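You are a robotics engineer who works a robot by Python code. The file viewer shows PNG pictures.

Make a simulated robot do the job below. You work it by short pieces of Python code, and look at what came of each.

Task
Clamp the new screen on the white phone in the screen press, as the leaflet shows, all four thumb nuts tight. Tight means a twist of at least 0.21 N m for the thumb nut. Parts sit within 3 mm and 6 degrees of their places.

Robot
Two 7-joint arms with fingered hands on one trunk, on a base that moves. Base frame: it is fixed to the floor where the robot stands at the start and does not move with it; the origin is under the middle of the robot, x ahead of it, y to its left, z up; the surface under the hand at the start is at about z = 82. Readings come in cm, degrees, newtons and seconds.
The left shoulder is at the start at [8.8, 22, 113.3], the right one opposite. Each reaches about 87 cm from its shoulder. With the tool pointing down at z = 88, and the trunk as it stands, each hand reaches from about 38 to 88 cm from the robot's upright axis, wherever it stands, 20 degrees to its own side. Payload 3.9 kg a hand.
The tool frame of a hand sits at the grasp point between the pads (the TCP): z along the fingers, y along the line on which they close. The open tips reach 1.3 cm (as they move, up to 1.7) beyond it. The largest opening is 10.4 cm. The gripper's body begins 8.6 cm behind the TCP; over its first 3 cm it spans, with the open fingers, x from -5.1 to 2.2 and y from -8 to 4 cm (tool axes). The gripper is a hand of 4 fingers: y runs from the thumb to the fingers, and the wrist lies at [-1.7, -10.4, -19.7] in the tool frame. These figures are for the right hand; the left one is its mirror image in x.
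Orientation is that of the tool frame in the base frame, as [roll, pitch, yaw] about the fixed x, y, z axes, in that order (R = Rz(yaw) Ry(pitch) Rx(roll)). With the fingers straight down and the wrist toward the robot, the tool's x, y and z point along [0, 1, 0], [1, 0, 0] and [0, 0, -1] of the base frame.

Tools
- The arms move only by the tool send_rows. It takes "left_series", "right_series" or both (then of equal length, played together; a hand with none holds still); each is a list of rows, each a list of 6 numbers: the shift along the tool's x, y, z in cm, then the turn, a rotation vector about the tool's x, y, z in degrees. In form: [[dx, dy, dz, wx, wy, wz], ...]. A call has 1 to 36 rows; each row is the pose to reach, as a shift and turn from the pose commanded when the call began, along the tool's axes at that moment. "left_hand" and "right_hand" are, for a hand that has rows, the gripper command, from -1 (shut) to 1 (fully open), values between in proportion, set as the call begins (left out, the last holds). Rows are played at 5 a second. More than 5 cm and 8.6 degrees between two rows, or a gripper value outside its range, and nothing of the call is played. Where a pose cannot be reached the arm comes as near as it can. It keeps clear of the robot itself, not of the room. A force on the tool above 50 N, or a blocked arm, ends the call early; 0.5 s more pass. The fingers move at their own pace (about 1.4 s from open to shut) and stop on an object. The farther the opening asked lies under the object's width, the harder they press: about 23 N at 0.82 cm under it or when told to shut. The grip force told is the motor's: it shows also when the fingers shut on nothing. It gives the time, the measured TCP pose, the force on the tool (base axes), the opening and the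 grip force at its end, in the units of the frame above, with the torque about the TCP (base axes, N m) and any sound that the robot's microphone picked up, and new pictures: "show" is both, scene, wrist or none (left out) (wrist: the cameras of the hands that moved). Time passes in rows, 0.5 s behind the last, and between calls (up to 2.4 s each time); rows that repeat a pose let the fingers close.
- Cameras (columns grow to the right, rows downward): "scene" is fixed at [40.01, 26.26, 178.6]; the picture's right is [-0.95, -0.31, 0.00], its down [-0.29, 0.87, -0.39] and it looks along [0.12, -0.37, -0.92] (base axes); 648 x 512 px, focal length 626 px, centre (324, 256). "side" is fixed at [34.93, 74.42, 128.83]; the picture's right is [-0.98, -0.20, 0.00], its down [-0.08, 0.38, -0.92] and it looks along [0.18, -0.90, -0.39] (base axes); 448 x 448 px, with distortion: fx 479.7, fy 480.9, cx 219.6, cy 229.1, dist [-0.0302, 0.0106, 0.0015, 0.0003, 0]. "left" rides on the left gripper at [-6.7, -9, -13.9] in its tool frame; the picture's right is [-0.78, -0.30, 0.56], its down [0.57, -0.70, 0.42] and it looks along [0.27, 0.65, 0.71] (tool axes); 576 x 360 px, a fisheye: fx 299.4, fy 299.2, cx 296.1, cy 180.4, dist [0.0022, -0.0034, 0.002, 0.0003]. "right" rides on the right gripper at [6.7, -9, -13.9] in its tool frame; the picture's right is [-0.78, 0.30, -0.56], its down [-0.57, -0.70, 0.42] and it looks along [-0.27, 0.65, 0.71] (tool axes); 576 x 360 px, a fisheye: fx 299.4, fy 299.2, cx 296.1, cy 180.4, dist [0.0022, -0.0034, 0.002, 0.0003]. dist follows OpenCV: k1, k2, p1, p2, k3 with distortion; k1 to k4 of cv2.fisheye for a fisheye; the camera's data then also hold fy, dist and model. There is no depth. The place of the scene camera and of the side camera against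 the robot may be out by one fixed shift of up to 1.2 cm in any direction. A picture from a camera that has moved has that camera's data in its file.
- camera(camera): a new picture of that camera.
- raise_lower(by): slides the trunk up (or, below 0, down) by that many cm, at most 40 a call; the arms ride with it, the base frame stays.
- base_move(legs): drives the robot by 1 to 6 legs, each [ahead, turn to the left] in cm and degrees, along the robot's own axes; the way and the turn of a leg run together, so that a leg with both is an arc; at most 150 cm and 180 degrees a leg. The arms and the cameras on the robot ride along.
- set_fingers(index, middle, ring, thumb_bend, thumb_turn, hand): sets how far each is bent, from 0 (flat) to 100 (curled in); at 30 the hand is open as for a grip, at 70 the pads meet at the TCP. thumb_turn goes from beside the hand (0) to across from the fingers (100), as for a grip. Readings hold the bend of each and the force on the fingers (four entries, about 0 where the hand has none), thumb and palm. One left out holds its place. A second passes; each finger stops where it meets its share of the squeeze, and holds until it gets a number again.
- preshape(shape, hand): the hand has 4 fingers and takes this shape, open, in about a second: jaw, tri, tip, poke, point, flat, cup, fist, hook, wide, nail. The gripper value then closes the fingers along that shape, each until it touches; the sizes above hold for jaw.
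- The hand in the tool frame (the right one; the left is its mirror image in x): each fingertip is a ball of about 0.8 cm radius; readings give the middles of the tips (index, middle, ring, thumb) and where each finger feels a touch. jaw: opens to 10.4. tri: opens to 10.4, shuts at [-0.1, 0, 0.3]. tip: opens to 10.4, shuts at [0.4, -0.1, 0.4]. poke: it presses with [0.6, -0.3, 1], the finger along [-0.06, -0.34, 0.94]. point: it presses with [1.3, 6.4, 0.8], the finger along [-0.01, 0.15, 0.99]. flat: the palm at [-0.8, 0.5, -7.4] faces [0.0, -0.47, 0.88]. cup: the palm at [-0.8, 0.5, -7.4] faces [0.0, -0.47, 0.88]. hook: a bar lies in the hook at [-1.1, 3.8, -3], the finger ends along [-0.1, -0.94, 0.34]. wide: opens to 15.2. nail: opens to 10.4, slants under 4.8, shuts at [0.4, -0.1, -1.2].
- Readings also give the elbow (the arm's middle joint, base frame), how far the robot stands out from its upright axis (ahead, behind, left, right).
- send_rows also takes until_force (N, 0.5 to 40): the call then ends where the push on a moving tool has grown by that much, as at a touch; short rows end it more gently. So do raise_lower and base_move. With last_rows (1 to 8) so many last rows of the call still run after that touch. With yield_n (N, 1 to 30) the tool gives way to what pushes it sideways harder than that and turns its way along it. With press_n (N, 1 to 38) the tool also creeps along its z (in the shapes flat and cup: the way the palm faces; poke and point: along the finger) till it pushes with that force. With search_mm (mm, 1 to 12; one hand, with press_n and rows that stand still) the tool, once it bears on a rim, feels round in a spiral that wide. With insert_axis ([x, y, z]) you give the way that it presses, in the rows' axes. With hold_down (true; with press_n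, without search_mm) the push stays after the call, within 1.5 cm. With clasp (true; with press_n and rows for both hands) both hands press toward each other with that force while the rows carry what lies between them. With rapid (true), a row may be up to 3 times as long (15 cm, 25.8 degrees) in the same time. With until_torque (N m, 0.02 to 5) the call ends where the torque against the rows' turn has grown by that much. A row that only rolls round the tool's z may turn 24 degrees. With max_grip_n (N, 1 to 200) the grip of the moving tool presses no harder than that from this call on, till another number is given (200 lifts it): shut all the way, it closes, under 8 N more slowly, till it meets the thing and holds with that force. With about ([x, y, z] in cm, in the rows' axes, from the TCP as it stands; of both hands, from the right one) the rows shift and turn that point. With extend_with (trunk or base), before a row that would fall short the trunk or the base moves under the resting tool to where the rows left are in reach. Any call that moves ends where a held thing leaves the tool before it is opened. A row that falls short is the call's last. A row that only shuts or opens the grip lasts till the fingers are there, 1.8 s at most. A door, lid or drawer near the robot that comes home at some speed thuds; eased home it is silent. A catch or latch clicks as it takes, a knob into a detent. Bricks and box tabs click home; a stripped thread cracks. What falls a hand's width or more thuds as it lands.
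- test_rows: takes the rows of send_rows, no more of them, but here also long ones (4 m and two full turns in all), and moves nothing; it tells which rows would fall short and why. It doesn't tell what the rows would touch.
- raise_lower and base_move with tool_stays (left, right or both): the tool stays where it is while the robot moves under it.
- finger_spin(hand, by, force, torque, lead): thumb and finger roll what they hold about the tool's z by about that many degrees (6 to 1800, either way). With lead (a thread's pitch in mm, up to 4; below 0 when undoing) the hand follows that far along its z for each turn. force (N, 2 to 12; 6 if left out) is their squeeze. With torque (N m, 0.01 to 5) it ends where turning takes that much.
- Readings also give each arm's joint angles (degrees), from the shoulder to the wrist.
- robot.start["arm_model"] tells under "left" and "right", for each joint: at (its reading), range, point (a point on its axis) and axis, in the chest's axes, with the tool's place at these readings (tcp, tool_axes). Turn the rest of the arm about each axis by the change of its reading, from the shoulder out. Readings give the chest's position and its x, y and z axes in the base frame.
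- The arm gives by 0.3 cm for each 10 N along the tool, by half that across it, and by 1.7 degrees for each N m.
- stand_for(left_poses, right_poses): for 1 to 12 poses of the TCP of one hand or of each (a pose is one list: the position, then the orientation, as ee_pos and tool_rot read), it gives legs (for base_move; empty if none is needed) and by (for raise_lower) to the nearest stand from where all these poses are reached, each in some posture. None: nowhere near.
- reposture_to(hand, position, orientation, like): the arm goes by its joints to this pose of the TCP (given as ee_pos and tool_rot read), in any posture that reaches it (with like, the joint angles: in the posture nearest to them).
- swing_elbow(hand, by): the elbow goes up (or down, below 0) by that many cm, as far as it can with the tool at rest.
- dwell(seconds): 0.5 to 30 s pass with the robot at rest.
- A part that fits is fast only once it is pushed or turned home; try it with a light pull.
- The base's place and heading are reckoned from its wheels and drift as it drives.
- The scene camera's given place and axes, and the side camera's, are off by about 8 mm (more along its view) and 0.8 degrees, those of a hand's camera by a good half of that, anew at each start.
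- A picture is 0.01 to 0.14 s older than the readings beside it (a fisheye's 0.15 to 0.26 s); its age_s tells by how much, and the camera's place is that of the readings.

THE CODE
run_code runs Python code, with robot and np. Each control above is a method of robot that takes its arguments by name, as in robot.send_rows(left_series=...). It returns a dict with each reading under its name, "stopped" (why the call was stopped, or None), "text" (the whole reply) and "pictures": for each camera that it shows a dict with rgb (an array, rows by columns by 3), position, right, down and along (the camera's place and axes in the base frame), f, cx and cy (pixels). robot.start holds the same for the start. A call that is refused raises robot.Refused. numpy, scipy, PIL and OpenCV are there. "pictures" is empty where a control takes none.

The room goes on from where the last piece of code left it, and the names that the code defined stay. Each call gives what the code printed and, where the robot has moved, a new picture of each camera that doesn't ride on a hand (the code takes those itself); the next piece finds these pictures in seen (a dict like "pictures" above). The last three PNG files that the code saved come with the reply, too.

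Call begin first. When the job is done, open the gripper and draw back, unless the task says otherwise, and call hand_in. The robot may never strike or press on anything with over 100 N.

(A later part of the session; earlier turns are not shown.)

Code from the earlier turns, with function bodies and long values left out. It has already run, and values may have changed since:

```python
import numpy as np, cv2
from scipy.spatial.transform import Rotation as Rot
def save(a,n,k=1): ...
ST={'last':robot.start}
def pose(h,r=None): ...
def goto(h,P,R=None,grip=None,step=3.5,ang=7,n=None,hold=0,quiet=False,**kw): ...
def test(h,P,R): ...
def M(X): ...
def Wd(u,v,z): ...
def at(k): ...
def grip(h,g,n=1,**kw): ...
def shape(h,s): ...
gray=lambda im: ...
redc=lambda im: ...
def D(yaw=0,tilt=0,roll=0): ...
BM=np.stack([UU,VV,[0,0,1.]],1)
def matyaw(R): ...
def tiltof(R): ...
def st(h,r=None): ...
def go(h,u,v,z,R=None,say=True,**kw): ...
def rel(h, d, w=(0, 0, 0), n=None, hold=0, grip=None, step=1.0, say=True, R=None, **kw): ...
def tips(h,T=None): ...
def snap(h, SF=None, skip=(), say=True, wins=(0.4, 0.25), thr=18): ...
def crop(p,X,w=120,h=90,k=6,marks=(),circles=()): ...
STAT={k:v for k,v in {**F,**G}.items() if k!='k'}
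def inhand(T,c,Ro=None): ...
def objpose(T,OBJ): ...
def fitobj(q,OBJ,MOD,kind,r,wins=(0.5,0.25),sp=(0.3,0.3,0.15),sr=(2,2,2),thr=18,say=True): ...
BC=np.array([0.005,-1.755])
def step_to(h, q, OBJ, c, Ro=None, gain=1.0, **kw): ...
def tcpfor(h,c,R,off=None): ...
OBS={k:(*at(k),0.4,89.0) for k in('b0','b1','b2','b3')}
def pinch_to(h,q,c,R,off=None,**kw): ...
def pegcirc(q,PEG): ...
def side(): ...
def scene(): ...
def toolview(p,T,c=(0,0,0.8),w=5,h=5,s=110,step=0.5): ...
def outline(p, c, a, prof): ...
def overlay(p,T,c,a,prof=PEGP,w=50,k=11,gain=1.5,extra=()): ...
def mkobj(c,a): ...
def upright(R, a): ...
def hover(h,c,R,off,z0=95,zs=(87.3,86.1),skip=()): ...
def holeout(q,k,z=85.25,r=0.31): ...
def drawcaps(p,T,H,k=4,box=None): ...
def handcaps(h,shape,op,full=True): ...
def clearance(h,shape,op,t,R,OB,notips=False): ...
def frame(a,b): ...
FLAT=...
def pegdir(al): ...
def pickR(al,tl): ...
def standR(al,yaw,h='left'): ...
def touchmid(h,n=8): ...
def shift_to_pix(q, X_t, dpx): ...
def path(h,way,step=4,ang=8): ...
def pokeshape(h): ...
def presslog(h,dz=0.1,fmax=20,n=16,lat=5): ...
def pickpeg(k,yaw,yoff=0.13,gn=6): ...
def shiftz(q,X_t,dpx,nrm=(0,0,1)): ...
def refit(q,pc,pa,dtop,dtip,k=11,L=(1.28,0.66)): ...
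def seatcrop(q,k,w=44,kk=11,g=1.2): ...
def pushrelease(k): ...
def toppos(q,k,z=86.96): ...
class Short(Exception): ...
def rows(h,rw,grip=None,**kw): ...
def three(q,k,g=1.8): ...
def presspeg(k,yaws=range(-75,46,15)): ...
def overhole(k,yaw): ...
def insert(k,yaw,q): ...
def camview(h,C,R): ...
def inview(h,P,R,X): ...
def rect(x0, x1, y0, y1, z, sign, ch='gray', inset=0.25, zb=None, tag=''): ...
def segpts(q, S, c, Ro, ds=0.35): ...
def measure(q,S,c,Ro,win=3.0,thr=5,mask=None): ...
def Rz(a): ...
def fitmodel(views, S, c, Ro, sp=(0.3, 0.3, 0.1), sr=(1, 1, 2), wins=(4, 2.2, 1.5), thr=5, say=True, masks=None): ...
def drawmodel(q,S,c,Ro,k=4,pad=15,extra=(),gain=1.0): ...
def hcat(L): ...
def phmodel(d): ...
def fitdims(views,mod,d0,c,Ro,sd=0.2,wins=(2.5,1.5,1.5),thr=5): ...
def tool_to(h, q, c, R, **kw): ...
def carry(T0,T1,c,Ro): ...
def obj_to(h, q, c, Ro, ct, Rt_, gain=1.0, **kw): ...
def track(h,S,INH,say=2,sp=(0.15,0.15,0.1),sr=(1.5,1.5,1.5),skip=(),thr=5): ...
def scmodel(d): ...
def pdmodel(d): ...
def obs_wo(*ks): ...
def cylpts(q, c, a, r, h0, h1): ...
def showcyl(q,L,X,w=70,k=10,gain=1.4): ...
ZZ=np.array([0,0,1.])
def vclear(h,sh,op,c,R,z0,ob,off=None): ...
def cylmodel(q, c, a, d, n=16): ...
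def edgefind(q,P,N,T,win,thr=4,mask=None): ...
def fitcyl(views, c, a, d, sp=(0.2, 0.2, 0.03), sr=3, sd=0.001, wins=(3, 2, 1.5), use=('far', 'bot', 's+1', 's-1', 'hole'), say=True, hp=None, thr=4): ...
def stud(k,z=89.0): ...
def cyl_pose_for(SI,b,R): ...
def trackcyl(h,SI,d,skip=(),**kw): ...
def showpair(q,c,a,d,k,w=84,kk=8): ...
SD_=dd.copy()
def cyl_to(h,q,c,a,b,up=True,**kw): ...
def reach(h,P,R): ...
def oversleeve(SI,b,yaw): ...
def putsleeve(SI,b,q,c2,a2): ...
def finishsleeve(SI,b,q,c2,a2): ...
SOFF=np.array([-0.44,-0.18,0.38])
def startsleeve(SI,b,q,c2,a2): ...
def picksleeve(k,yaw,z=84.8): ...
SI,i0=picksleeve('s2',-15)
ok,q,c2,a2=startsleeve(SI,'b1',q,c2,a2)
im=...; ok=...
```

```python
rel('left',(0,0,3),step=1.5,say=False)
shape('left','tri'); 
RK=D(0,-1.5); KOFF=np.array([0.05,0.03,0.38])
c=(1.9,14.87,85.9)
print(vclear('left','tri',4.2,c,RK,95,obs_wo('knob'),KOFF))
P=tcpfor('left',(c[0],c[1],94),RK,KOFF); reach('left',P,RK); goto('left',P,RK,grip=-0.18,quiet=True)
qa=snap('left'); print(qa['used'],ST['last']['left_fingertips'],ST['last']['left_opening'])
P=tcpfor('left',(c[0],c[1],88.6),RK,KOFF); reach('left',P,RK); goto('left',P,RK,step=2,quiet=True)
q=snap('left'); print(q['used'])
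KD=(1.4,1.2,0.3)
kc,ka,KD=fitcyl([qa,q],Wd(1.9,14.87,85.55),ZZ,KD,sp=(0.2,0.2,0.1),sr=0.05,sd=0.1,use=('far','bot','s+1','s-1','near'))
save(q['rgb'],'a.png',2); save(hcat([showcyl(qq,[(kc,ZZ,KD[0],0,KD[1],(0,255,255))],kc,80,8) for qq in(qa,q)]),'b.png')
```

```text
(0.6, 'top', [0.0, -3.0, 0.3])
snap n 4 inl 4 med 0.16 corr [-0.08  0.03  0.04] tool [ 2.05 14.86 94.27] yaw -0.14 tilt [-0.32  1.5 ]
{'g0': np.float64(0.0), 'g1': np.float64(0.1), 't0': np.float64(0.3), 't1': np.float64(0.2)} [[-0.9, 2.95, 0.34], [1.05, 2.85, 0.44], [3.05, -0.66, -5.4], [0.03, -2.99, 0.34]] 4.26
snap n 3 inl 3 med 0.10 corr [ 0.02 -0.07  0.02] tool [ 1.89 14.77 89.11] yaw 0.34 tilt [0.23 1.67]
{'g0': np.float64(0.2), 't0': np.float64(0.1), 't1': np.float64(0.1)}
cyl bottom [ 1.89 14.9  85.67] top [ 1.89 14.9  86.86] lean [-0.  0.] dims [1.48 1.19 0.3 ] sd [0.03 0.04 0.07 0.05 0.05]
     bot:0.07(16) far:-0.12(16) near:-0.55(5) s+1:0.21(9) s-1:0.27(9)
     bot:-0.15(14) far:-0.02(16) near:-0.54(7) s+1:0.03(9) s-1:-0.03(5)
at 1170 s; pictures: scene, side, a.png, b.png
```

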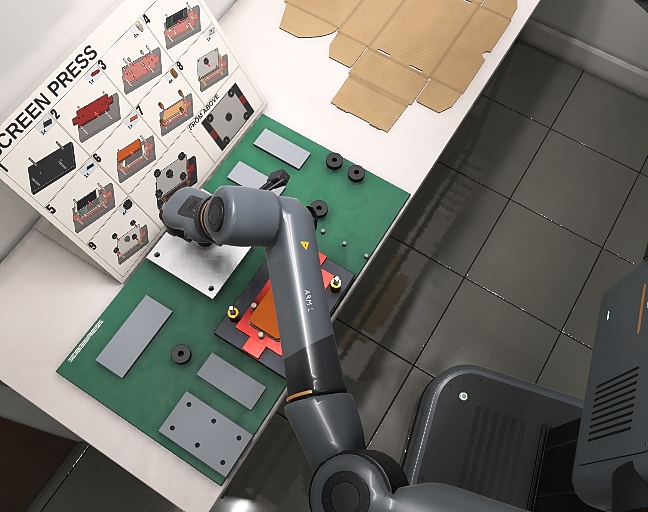

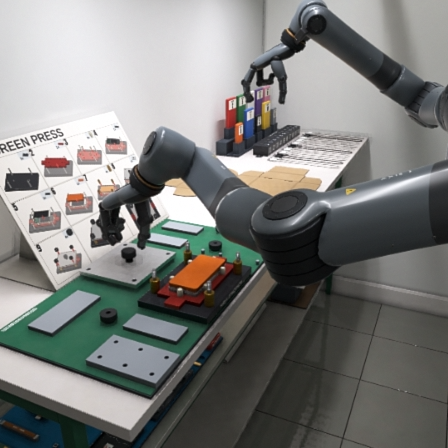

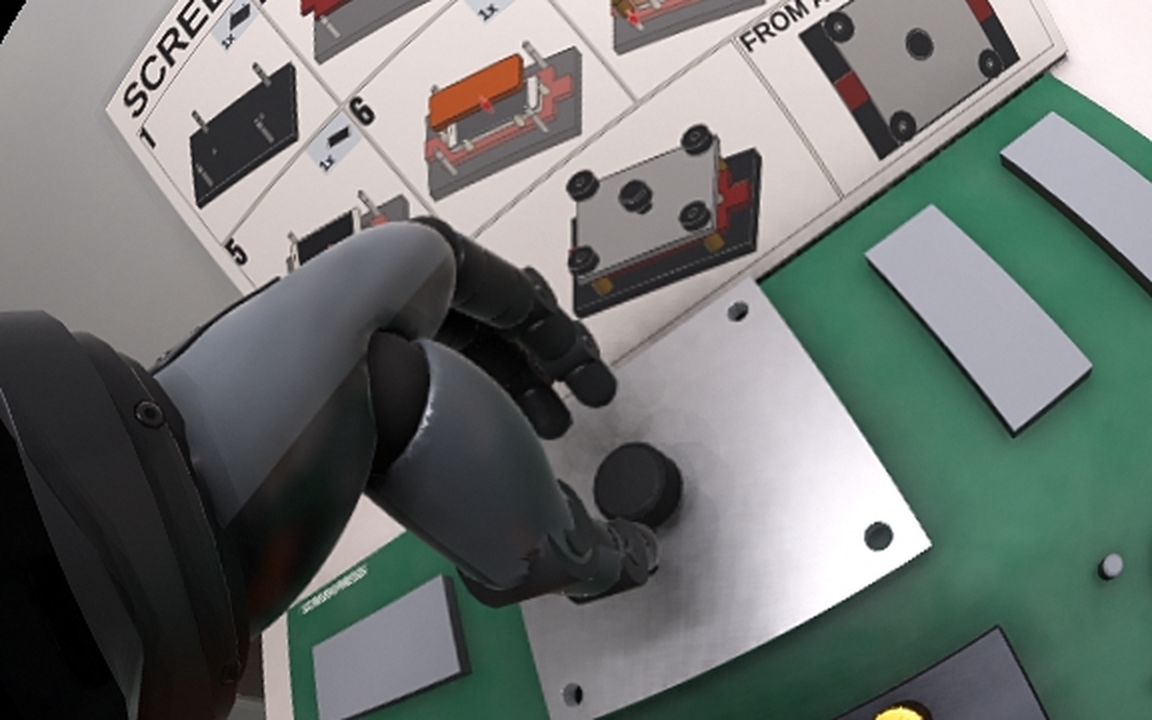

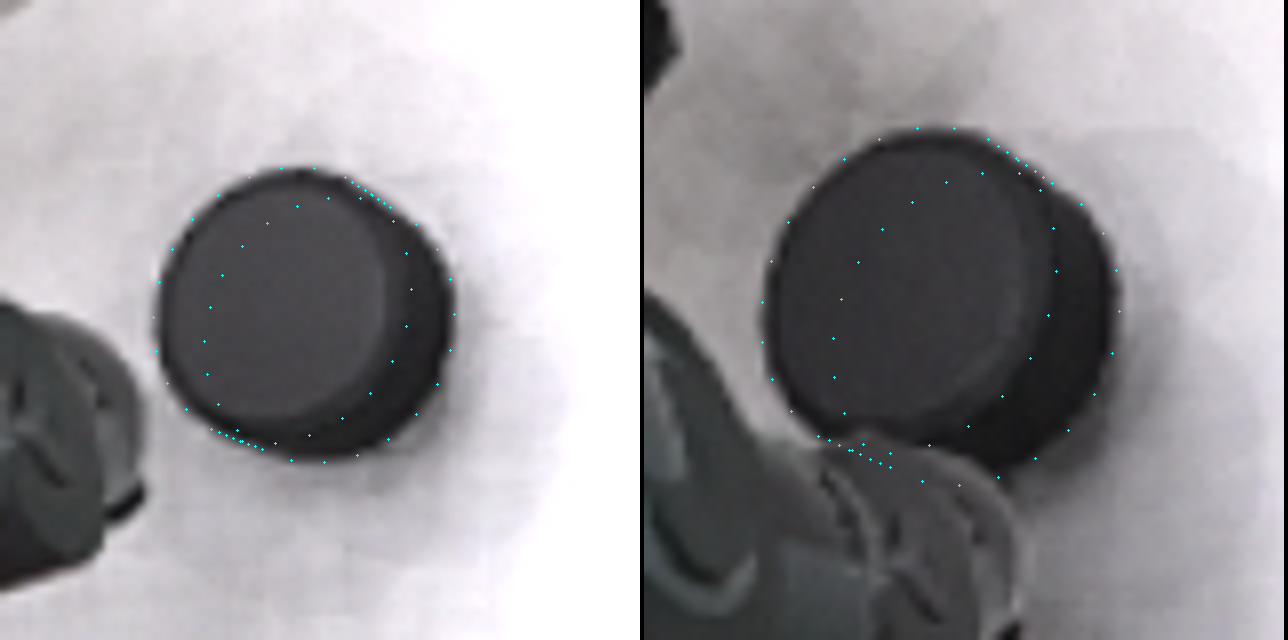

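```python
def circ(x,y,r,z,sign,ch='gray',n=10,tag='h'):
    S=[]
    for t in np.arange(n)*2*np.pi/n:
        u=np.array([np.cos(t),np.sin(t),0]); w=np.array([-u[1],u[0],0]); p=np.array([x,y,z])+r*u
        S.append(dict(A=p-0.04*w,B=p+0.04*w,n=u,sign=sign,ch=ch,zb=None,tag=tag,N=2))
    return S
def tpmodel(d):
    S=rect(-d[0],d[0],-d[1],d[1],0,1,'red',0.4,tag='o')
    for sx,sy in((1,1),(1,-1),(-1,-1)): S+=circ(sx*6.205,sy*5.4,d[2],0,-1,'red')
    return S
TC=Wd(1.9,14.865,84.42)
r=pinch_to('left',q,(1.89,14.88,86.15),RK,KOFF,step=0.3,until_force=2.5)
qb=snap('left'); print(qb['used'],tips('left',qb['T']))
import io,contextlib
def quiet(f,*a,**k):
    b=io.StringIO()
    with contextlib.redirect_stdout(b): r=f(*a,**k)
    print(b.getvalue().split('\n')[0]); return r
tc,tR,td=quiet(fitdims,[qa,q,qb],tpmodel,[7.5,6.58,0.45],TC,BM.copy(),wins=(3,2,1.5),thr=8)
TPM=tpmodel(td)
save(drawmodel(qb,TPM,tc,tR,4),'a.png')
```

```text
snap n 3 inl 3 med 0.20 corr [0.01 0.01 0.01] tool [ 1.94 14.88 86.52] yaw -0.04 tilt [-0.17  1.38]
{'g0': np.float64(0.2), 't0': np.float64(0.2), 't1': np.float64(0.4)} [[ 2.84 17.83 86.25]
 [ 0.89 17.74 86.15]
 [-1.09 14.09 91.91]
 [ 1.91 11.9  86.11]]
c [ 1.88 14.88 84.46] rot [-0.02  0.   -0.02] dims [7.51 6.6  0.45]
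at 1172 s; pictures: scene, side, a.png
```

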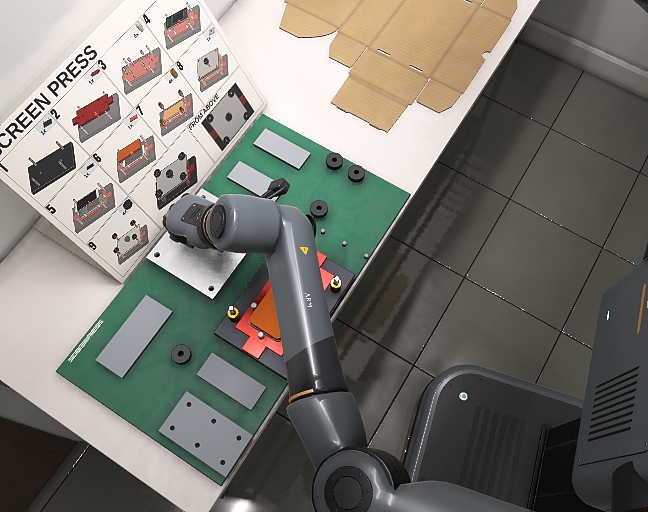

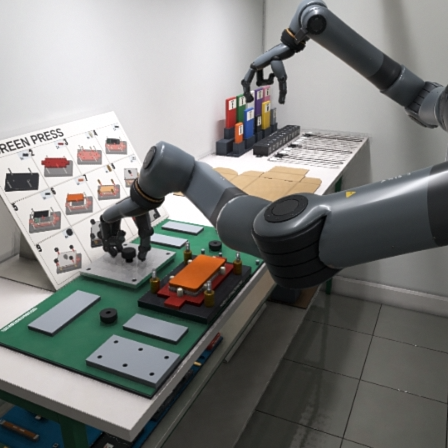

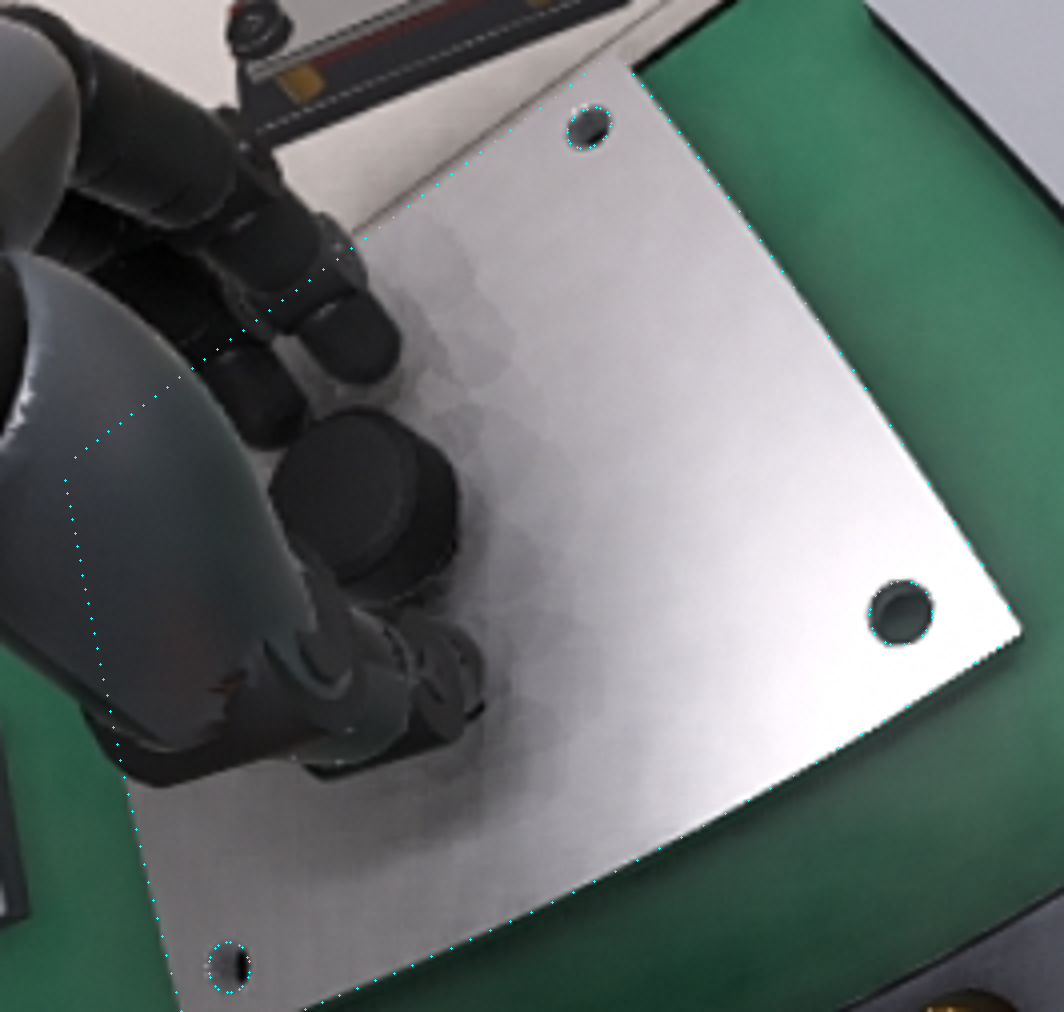

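```python
for k_ in('t0','t1','t2','t3'): STAT.pop(k_,None)
STAT['g3']=[Wd(14.0,-8.3,83.75),'blue',0.3]
grip('left',-1,6,max_grip_n=18); st('left'); print(ST['last']['left_fingertips'])
q0=snap('left'); c2,R2=fitmodel([q0],TPM,tc,tR,sp=(0.2,0.2,0.05),sr=(1,1,3),say=1,thr=8)
TPI=(q0['T'][1].T@(c2-q0['T'][0]),q0['T'][1].T@R2); print(TPI[0])
rel('left',(0,0,1.2),step=0.2,hold=3); print(ST['last']['left_fingertips'])
q,c4,R4,TPI=track('left',TPM,TPI,say=1,thr=8,sp=(0.2,0.2,0.2),sr=(2,2,2))
save(drawmodel(q,TPM,c4,R4,4),'a.png')
```

```text
left uvz [ 1.85 14.86 86.54] yaw 0.1 tilt [-0.1  1.4] F [-0.19  0.56 -0.08] T [-0.   -0.03  0.06] open 2.12 grip 15.2 [8.4, 6.3, 0.0, 0.0, 13.5, 0.0] stop None
[[-0.78, 1.8, 0.39], [1.14, 1.77, 0.44], [3.02, -0.58, -6.36], [0.05, -2.13, 0.37]]
snap n 1 inl 1 med 0.01 corr [0.02 0.01 0.  ] tool [ 1.94 14.89 86.49] yaw 0.02 tilt [-0.13  1.5 ]
fit c [ 1.88 14.9  84.49] rot [ 0.78  0.05 -0.04] sd [0.01 0.01 0.02 0.26 0.31 0.09] n [155] med [0.13]
[ 0.05 -0.05  2.  ]
left uvz [ 1.9  15.04 87.67] yaw -0.1 tilt [-0.3  1.4] F [ 0.29 -0.08 -4.58] T [-0.03 -0.01 -0.01] open 2.1 grip 17.8 [9.3, 7.5, 0.0, 0.0, 16.1, 0.1] stop None
[[-0.78, 1.8, 0.39], [1.04, 1.68, 0.41], [2.98, -0.43, -6.4], [0.14, -2.04, 0.31]]
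snap n 1 inl 1 med 0.03 corr [-0.03 -0.   -0.01] tool [ 1.94 14.89 87.64] yaw -0.11 tilt [-0.17  1.42]
fit c [ 1.89 14.87 85.56] rot [-0.13 -0.19 -2.29] sd [0.01 0.01 0.02 0.37 0.33 0.08] n [139] med [0.07]
   in hand [ 0.05 -0.07  2.08]
at 1178 s; pictures: scene, side, a.png
```

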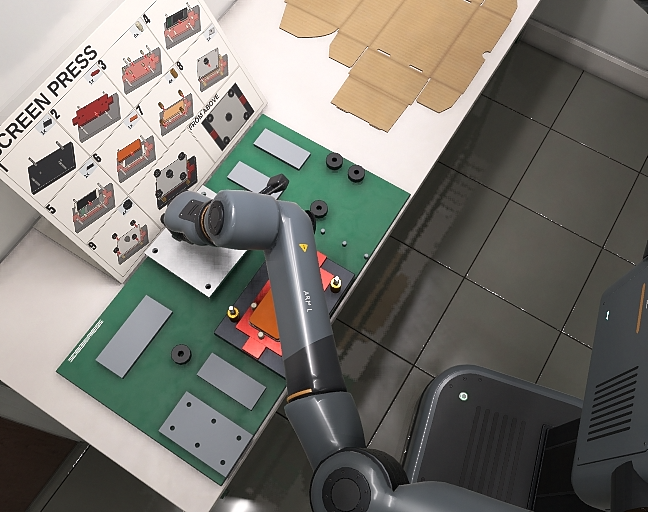

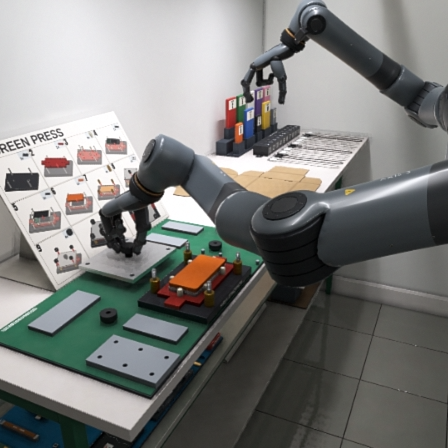

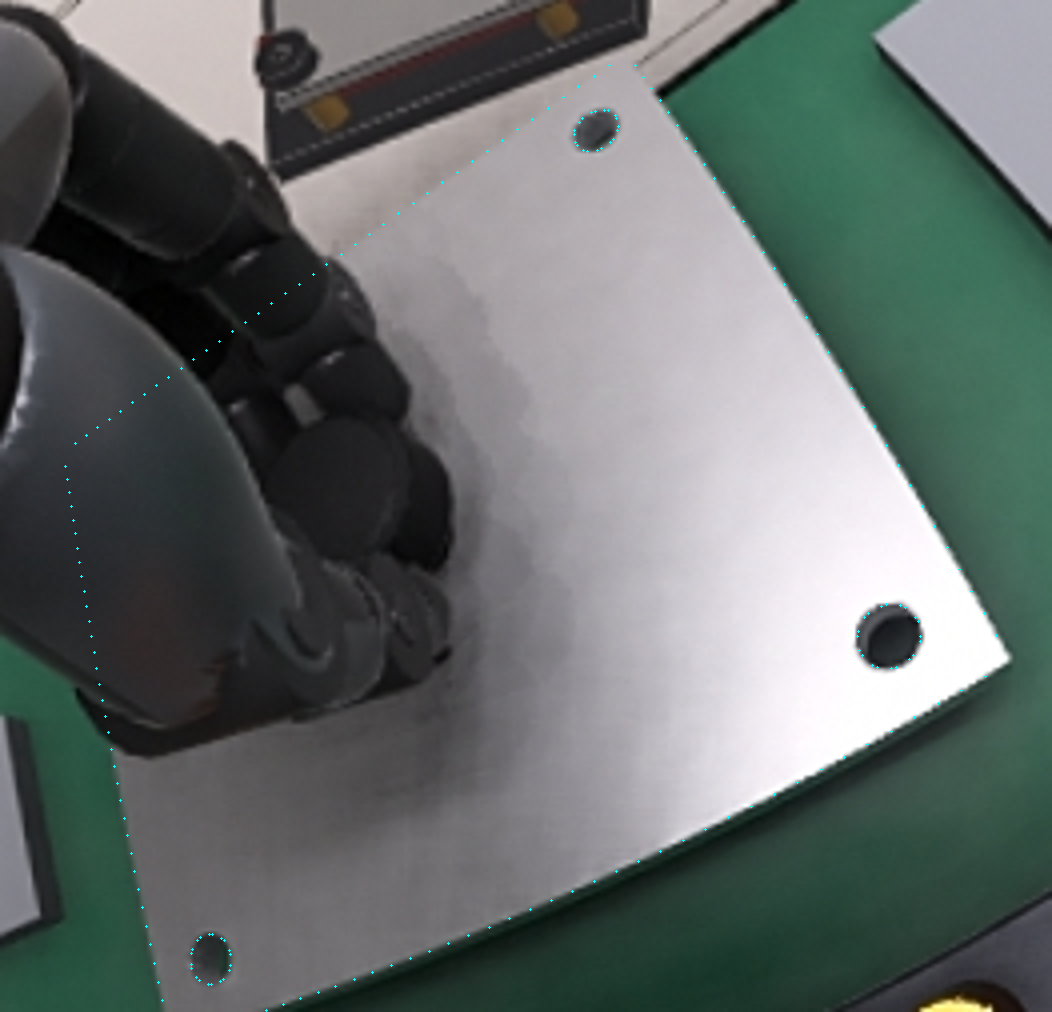

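```python
OBS.pop('knob'); FLAT['top']=(-4.5,8.3,9.5,20.3,83.65)
rel('left',(0,-0.5,6),step=1.0)
q,c4,R4,TPI=track('left',TPM,TPI,say=1,thr=8,sp=(0.2,0.2,0.2),sr=(2,2,2))
obj_to('left',q,c4,R4,(BC[0],BC[1],91.4),BM,step=1.5)
q,c4,R4,TPI=track('left',TPM,TPI,say=1,thr=8,sp=(0.2,0.2,0.2),sr=(2,2,2),skip=('b0','b1','b2','b3')); print(q['used'])
STC=[(Wd(*stud(b)),0.28) for b in('b0','b1','b2','b3')]
save(drawmodel(q,TPM,c4,R4,4,extra=STC,pad=40),'a.png')
```

```text
left uvz [ 1.8  14.53 93.84] yaw -0.1 tilt [-0.2  1.4] F [-0.14  0.58 -5.1 ] T [ 0.01 -0.03 -0.01] open 2.09 grip 17.7 [9.8, 7.2, 0.1, 0.1, 15.7, 0.0] stop None
snap n 2 inl 2 med 0.10 corr [-0.05  0.04 -0.01] tool [ 1.93 14.5  93.68] yaw -0.10 tilt [-0.21  1.44]
fit c [ 1.94 14.5  91.6 ] rot [0.42 0.54 0.26] sd [0.01 0.02 0.02 0.32 0.36 0.09] n [139] med [0.08]
   in hand [-0.01 -0.05  2.08]
left uvz [-0.01 -1.76 93.54] yaw -0.4 tilt [0.4 0.7] F [ 0.05  0.22 -5.6 ] T [ 0.01 -0.01 -0.03] open 2.05 grip 18.1 [8.4, 9.3, 0.0, 0.0, 15.8, 0.1] stop None
snap n 4 inl 4 med 0.14 corr [-0.02  0.01  0.02] tool [ 0.01 -1.77 93.53] yaw -0.47 tilt [0.38 0.62]
fit c [-0.01 -1.8  91.44] rot [-0.13  0.49 -4.89] sd [0.03 0.02 0.03 0.54 0.63 0.34] n [82] med [0.16]
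   in hand [ 0.04 -0.05  2.09]
{'g0': np.float64(0.1), 'g1': np.float64(0.1), 'g2': np.float64(0.2), 'g3': np.float64(0.2)}
at 1183 s; pictures: scene, side, a.png
```

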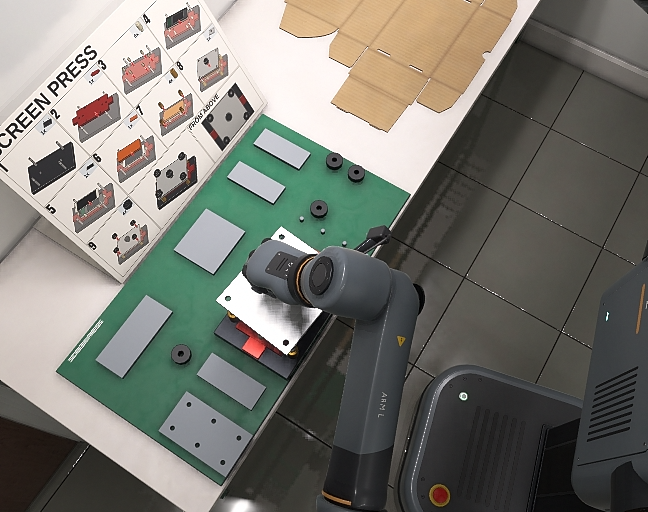

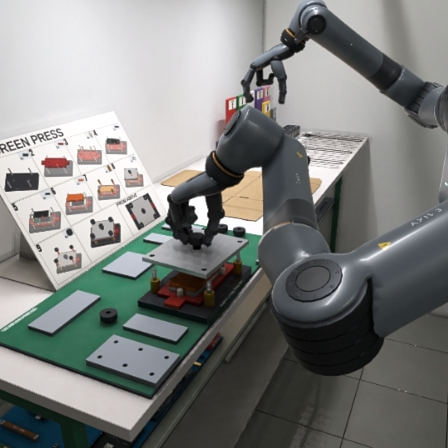

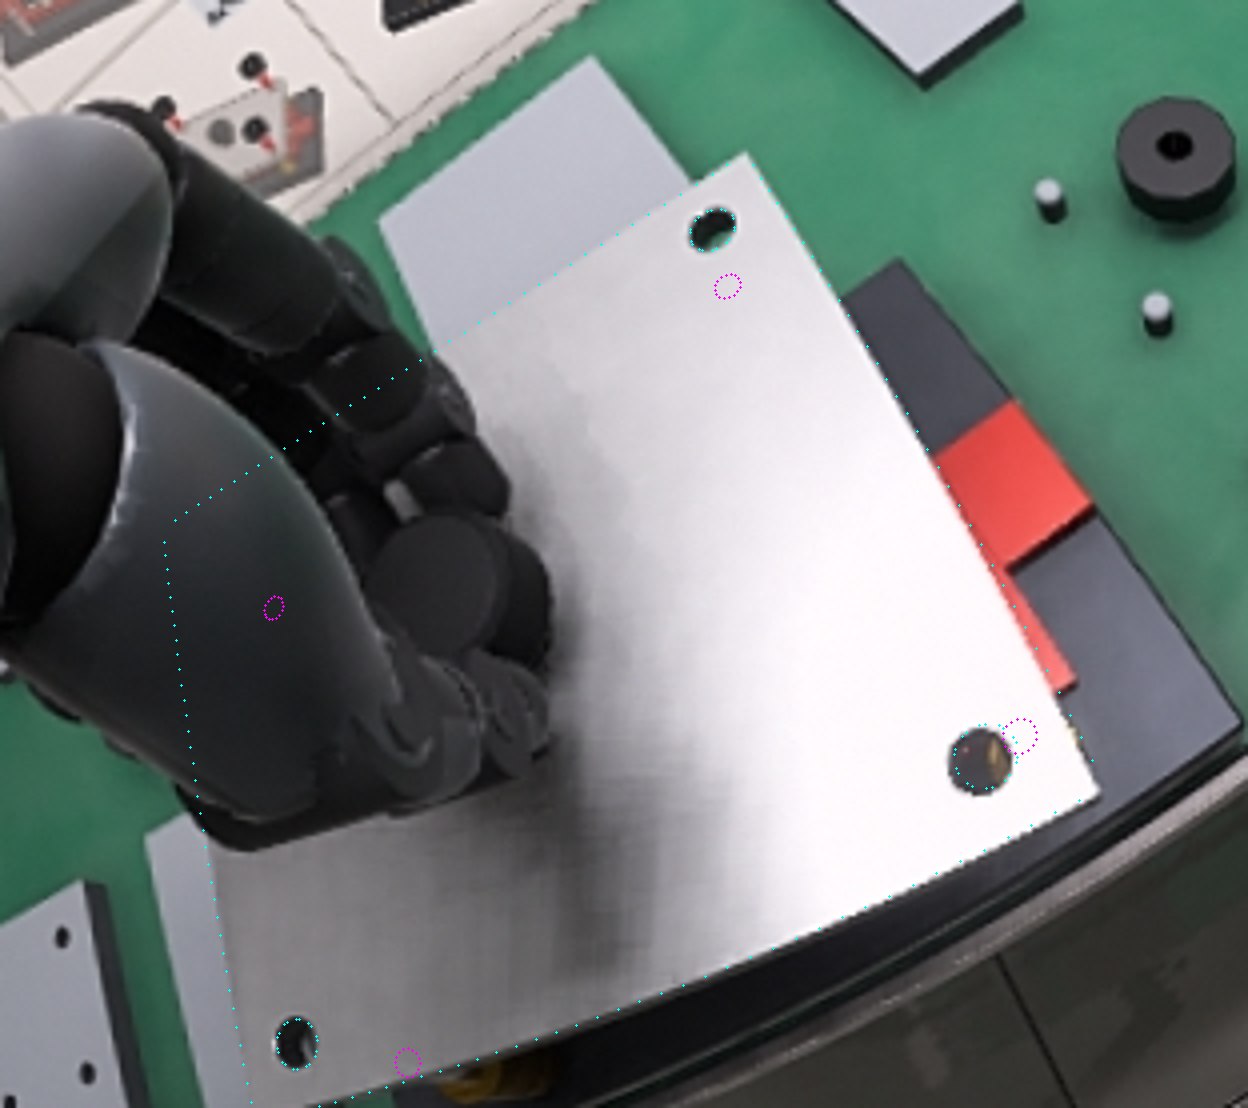

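```python
SK=('b0','b1','b2','b3')
def trackp(h,INH,say=True):
    q=snap(h,skip=SK,say=False); t,R=q['T']; best=None
    for dy in(0,-3,3,-6,6):
        c,Ro=fitmodel([q],TPM,t+R@INH[0],Rz(dy)@R@INH[1],sp=(0.2,0.2,0.2),sr=(2,2,4),wins=(5,2.5,1.5),thr=8,say=False)
        sc_=np.sum(np.abs(ST['fit'][1][0])<0.4)
        if best is None or sc_>best[0]: best=(sc_,c,Ro)
        if sc_>125: break
    sc_,c,Ro=best
    if say: print('t',ST['last']['clock'],'n',sc_,'c',M(c),'rot',Rot.from_matrix(BM.T@Ro).as_euler('xyz',degrees=True),'tool yaw %.2f'%matyaw(R),'inhand',R.T@(c-t),len(q['used']))
    return q,c,Ro,(R.T@(c-t),R.T@Ro)
for i in range(5):
    q,c4,R4,TPI=trackp('left',TPI); print(ST['last']['left_fingertips'],ST['last']['left_finger forces'])
```

```text
t 1183.8 n 136 c [-0.05 -1.79 91.44] rot [-0.29 -0.48 -5.47] tool yaw -0.48 inhand [ 0.08 -0.06  2.1 ] 4
[[-0.78, 1.8, 0.39], [1.04, 1.68, 0.41], [2.98, -0.43, -6.4], [0.15, -1.99, 0.25]] [8.8, 8.7, 0.1, 0.1, 15.5, 0.1]
t 1184.3 n 135 c [-0.05 -1.8  91.43] rot [-0.26 -0.55 -5.48] tool yaw -0.49 inhand [ 0.08 -0.05  2.1 ] 4
[[-0.78, 1.8, 0.39], [1.04, 1.68, 0.41], [2.98, -0.43, -6.4], [0.15, -1.99, 0.25]] [8.9, 8.3, 0.1, 0.1, 15.4, 0.0]
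t 1184.8 n 134 c [ 0.01 -1.77 91.43] rot [-0.13 -0.59 -3.36] tool yaw -0.55 inhand [ 0.02 -0.05  2.1 ] 4
[[-0.78, 1.8, 0.39], [1.04, 1.68, 0.41], [2.98, -0.43, -6.4], [0.02, -2.03, 0.28]] [9.9, 7.2, 0.0, 0.0, 15.2, 0.1]
t 1185.3 n 130 c [ 0.01 -1.77 91.43] rot [-0.13 -0.56 -3.36] tool yaw -0.55 inhand [ 0.02 -0.05  2.1 ] 4
[[-0.78, 1.8, 0.39], [1.04, 1.68, 0.41], [2.98, -0.43, -6.4], [0.02, -2.03, 0.28]] [9.9, 7.3, 0.0, 0.0, 15.2, 0.1]
t 1185.8 n 130 c [ 0.01 -1.77 91.43] rot [-0.14 -0.57 -3.36] tool yaw -0.55 inhand [ 0.02 -0.05  2.1 ] 4
[[-0.78, 1.8, 0.39], [1.04, 1.68, 0.41], [2.98, -0.43, -6.4], [0.02, -2.03, 0.28]] [9.9, 7.4, 0.0, 0.1, 15.2, 0.0]
at 1186 s; pictures: scene, side
```

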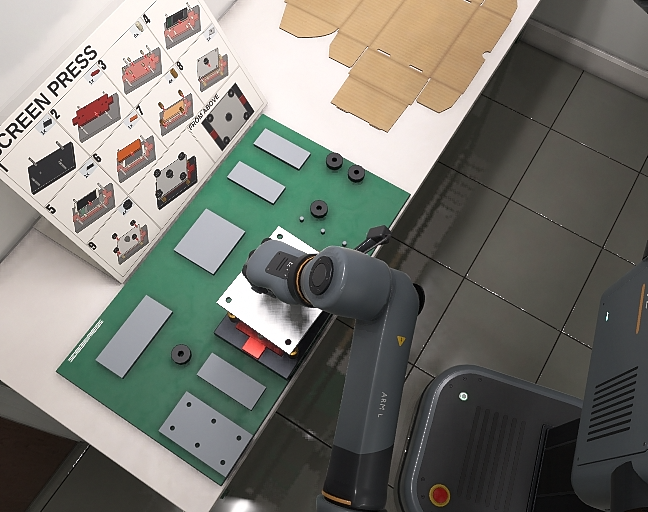

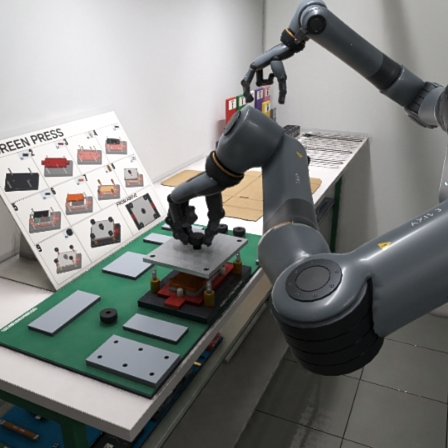

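```python
obj_to('left',q,c4,R4,(BC[0],BC[1],90.15),BM,step=0.3,until_force=3)
for i in range(6):
    q,c4,R4,TPI=trackp('left',TPI); print(ST['last']['left_fingertips'],ST['last']['left_finger forces'],ST['last']['left_gripper_force'],ST['last']['left_bend'])
save(drawmodel(q,TPM,c4,R4,4,extra=STC,pad=20),'a.png')
```

```text
left uvz [-0.03 -1.85 92.23] yaw 2.8 tilt [-0.04  0.9 ] F [-0.14  0.17 -5.2 ] T [-0.    0.01  0.  ] open 2.04 grip 17.9 [9.0, 8.6, 0.1, 0.0, 15.7, 0.0] stop None
t 1187.8 n 136 c [-0.05 -1.85 90.17] rot [-0.29 -0.41 -1.77] tool yaw 2.76 inhand [ 0.06 -0.06  2.1 ] 4
[[-0.78, 1.8, 0.39], [1.04, 1.68, 0.41], [2.98, -0.43, -6.4], [0.06, -2.05, 0.33]] [9.0, 8.6, 0.1, 0.1, 15.7, 0.0] 18.1 [62.0, 63.0, 100.0, 61.0, 100.0]
t 1188.3 n 136 c [-0.06 -1.84 90.17] rot [-0.3  -0.42 -1.77] tool yaw 2.76 inhand [ 0.06 -0.06  2.1 ] 4
[[-0.78, 1.8, 0.39], [1.04, 1.68, 0.41], [2.98, -0.43, -6.4], [0.06, -2.05, 0.33]] [9.0, 8.5, 0.0, 0.0, 15.8, 0.1] 17.9 [62.0, 63.0, 100.0, 61.0, 100.0]
t 1188.8 n 130 c [-0.04 -1.83 90.17] rot [ 0.18  0.04 -0.96] tool yaw 2.76 inhand [ 0.04 -0.05  2.11] 4
[[-0.78, 1.8, 0.39], [1.04, 1.68, 0.41], [2.98, -0.43, -6.4], [0.04, -2.01, 0.32]] [9.4, 7.9, 0.1, 0.1, 15.4, 0.0] 17.6 [62.0, 63.0, 100.0, 61.0, 100.0]
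t 1189.4 n 130 c [-0.04 -1.82 90.16] rot [ 0.17 -0.03 -0.97] tool yaw 2.76 inhand [ 0.04 -0.05  2.11] 4
[[-0.78, 1.8, 0.39], [1.04, 1.68, 0.41], [2.98, -0.43, -6.4], [0.04, -2.01, 0.32]] [9.4, 8.0, 0.0, 0.0, 15.4, 0.0] 18.1 [62.0, 63.0, 100.0, 61.0, 100.0]
t 1189.9 n 130 c [-0.04 -1.83 90.17] rot [ 0.15 -0.04 -0.98] tool yaw 2.76 inhand [ 0.04 -0.05  2.11] 4
[[-0.78, 1.8, 0.39], [1.04, 1.68, 0.41], [2.98, -0.43, -6.4], [0.04, -2.01, 0.32]] [9.5, 8.1, 0.1, 0.1, 15.4, 0.0] 17.9 [62.0, 63.0, 100.0, 61.0, 100.0]
t 1190.4 n 130 c [-0.04 -1.83 90.17] rot [ 0.16 -0.06 -0.98] tool yaw 2.76 inhand [ 0.04 -0.05  2.11] 4
[[-0.78, 1.8, 0.39], [1.04, 1.68, 0.41], [2.98, -0.43, -6.4], [0.04, -2.01, 0.32]] [9.3, 8.0, 0.0, 0.0, 15.5, 0.0] 17.6 [62.0, 63.0, 100.0, 61.0, 100.0]
at 1190 s; pictures: scene, side, a.png
```

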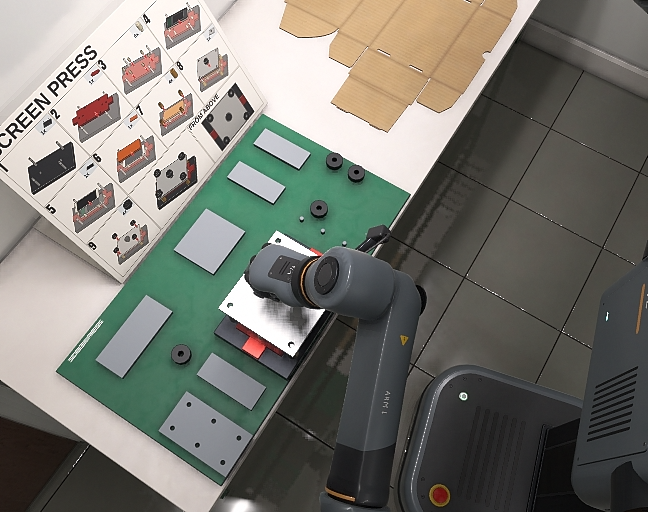

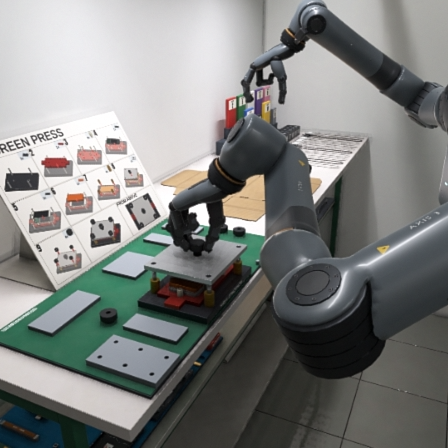

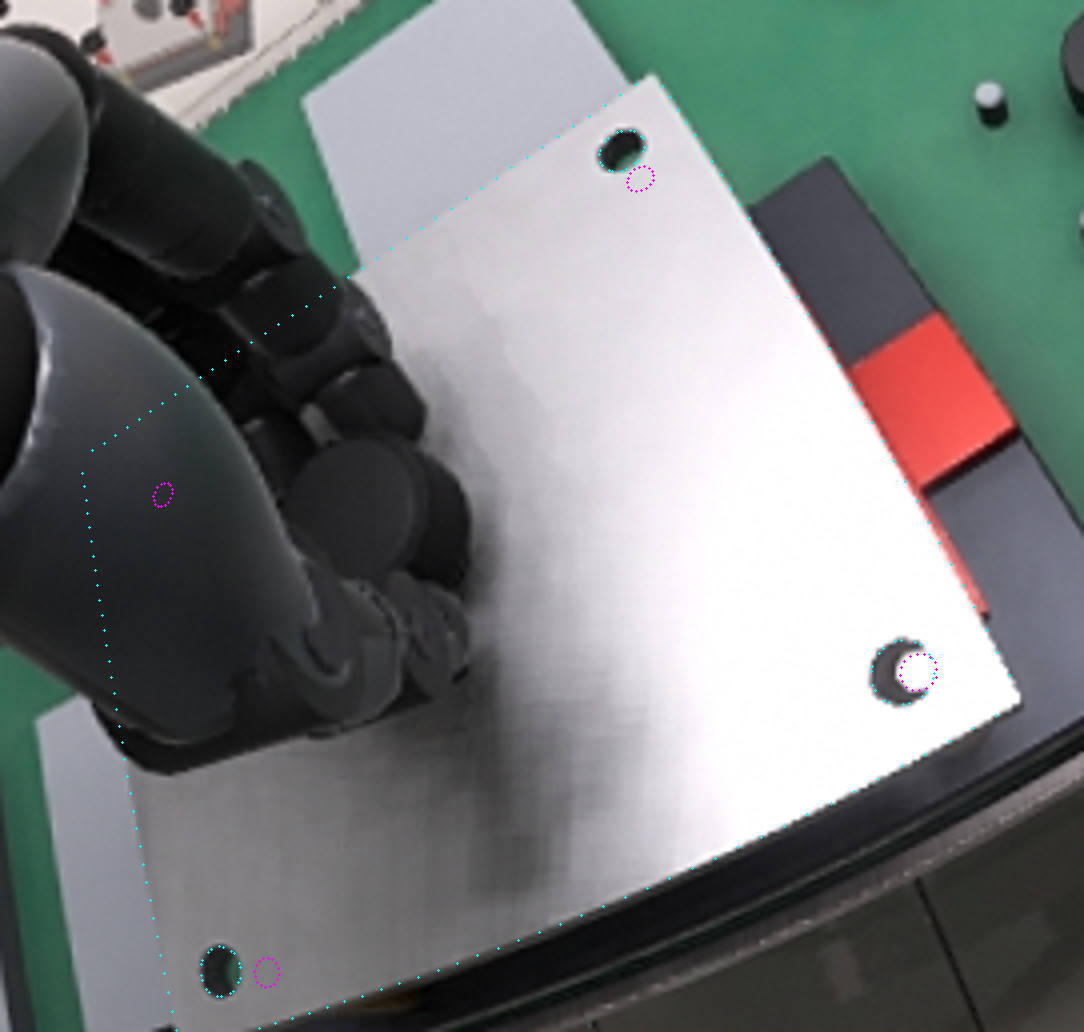

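```python
for it in range(5):
    obj_to('left',q,c4,R4,(BC[0],BC[1],89.98),BM,step=0.1,until_force=2.5,say=False)
    q,c4,R4,TPI=trackp('left',TPI)
    e=M(c4)[:2]-np.array(BC); y=Rot.from_matrix(BM.T@R4).as_euler('xyz',degrees=True)
    if np.linalg.norm(e)+abs(y[2])*0.143<0.13: break
else: print('not settled')
r=obj_to('left',q,c4,R4,(BC[0],BC[1],89.1),BM,step=0.07,until_force=3)
q,c4,R4,TPI=trackp('left',TPI); st('left')
save(drawmodel(q,TPM,c4,R4,4,extra=STC,pad=20),'a.png')
```

```text
t 1191.7 n 129 c [-0.06 -1.73 89.96] rot [-0.39 -0.52  0.07] tool yaw 3.80 inhand [ 0.04 -0.06  2.11] 4
left uvz [ 0.21 -1.54 91.31] yaw 3.8 tilt [-0.75  0.75] F [-1.12 -0.06 -4.1 ] T [ 0.01  0.02 -0.01] open 2.06 grip 18.3 [9.4, 8.0, 0.0, 0.0, 15.5, 0.1] stop None
t 1195.0 n 140 c [ 0.07 -1.73 89.18] rot [-0.02  0.16 -0.06] tool yaw 3.74 inhand [ 0.04 -0.05  2.12] 4
left uvz [ 0.2  -1.55 91.29] yaw 3.8 tilt [-0.65  0.76] F [-0.18  0.19 -4.18] T [ 0.   -0.02  0.02] open 2.06 grip 17.8 [9.5, 8.0, 0.0, 0.0, 15.5, 0.0] stop None
at 1195 s; pictures: scene, side, a.png
```

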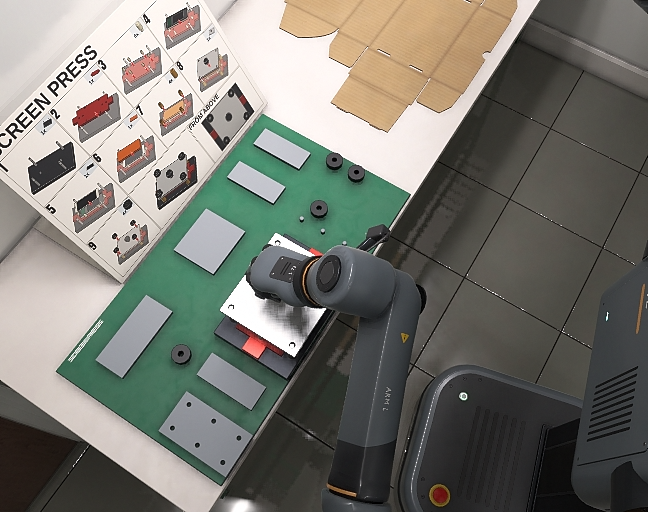

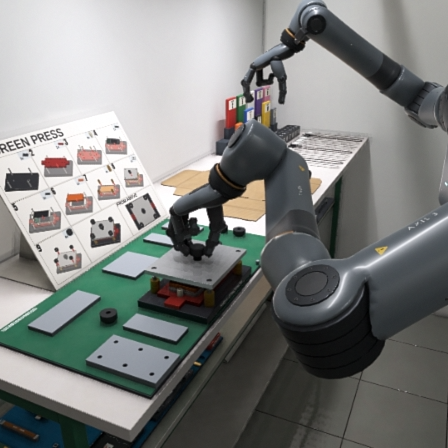

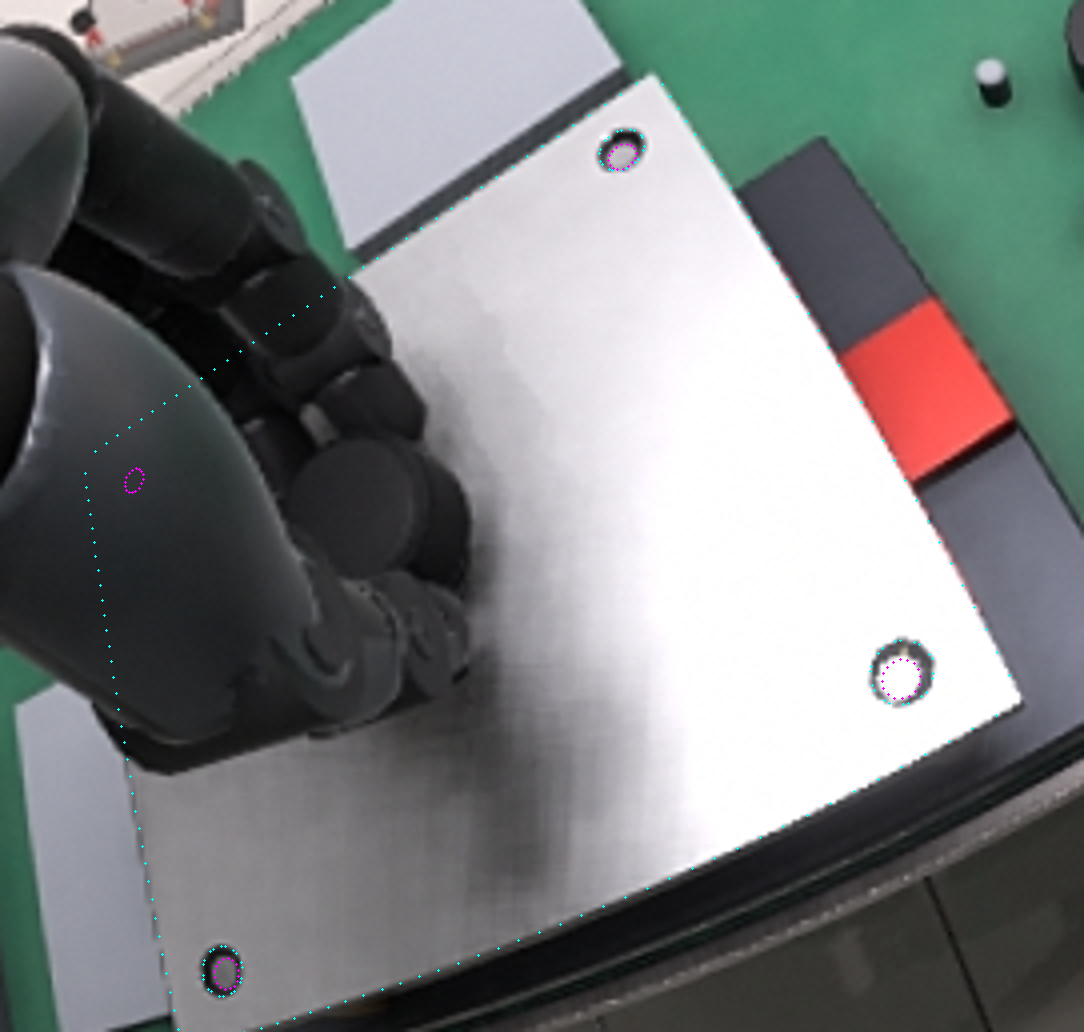

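```python
r=rel('left',(-0.03,-0.02,-1.75),step=0.07,until_force=5)
q,c4,R4,TPI=trackp('left',TPI); st('left')
save(drawmodel(q,TPM,c4,R4,4,extra=STC,pad=20),'a.png')
```

```text
left uvz [ 0.16 -1.73 89.86] yaw 3.8 tilt [-0.66  0.86] F [-0.32  0.03 -1.3 ] T [ 0.   -0.01 -0.01] open 2.08 grip 18.0 [8.9, 8.9, 0.0, 0.0, 16.5, 0.0] stop stopped in row 26 (left hand): the force on the tool changed by as much as was asked; the commanded pose now lies on the row's line, as far along as the tool got
t 1201.1 n 115 c [ 0.06 -1.79 87.8 ] rot [-0.03 -0.02  0.02] tool yaw 3.89 inhand [ 0.03 -0.04  2.06] 4
left uvz [ 0.16 -1.73 89.86] yaw 4.0 tilt [-0.67  0.96] F [-0.17 -0.92 -1.95] T [ 0.07 -0.02 -0.01] open 2.08 grip 18.5 [8.9, 9.0, 0.1, 0.0, 16.5, 0.0] stop None
at 1201 s; pictures: scene, side, a.png
```

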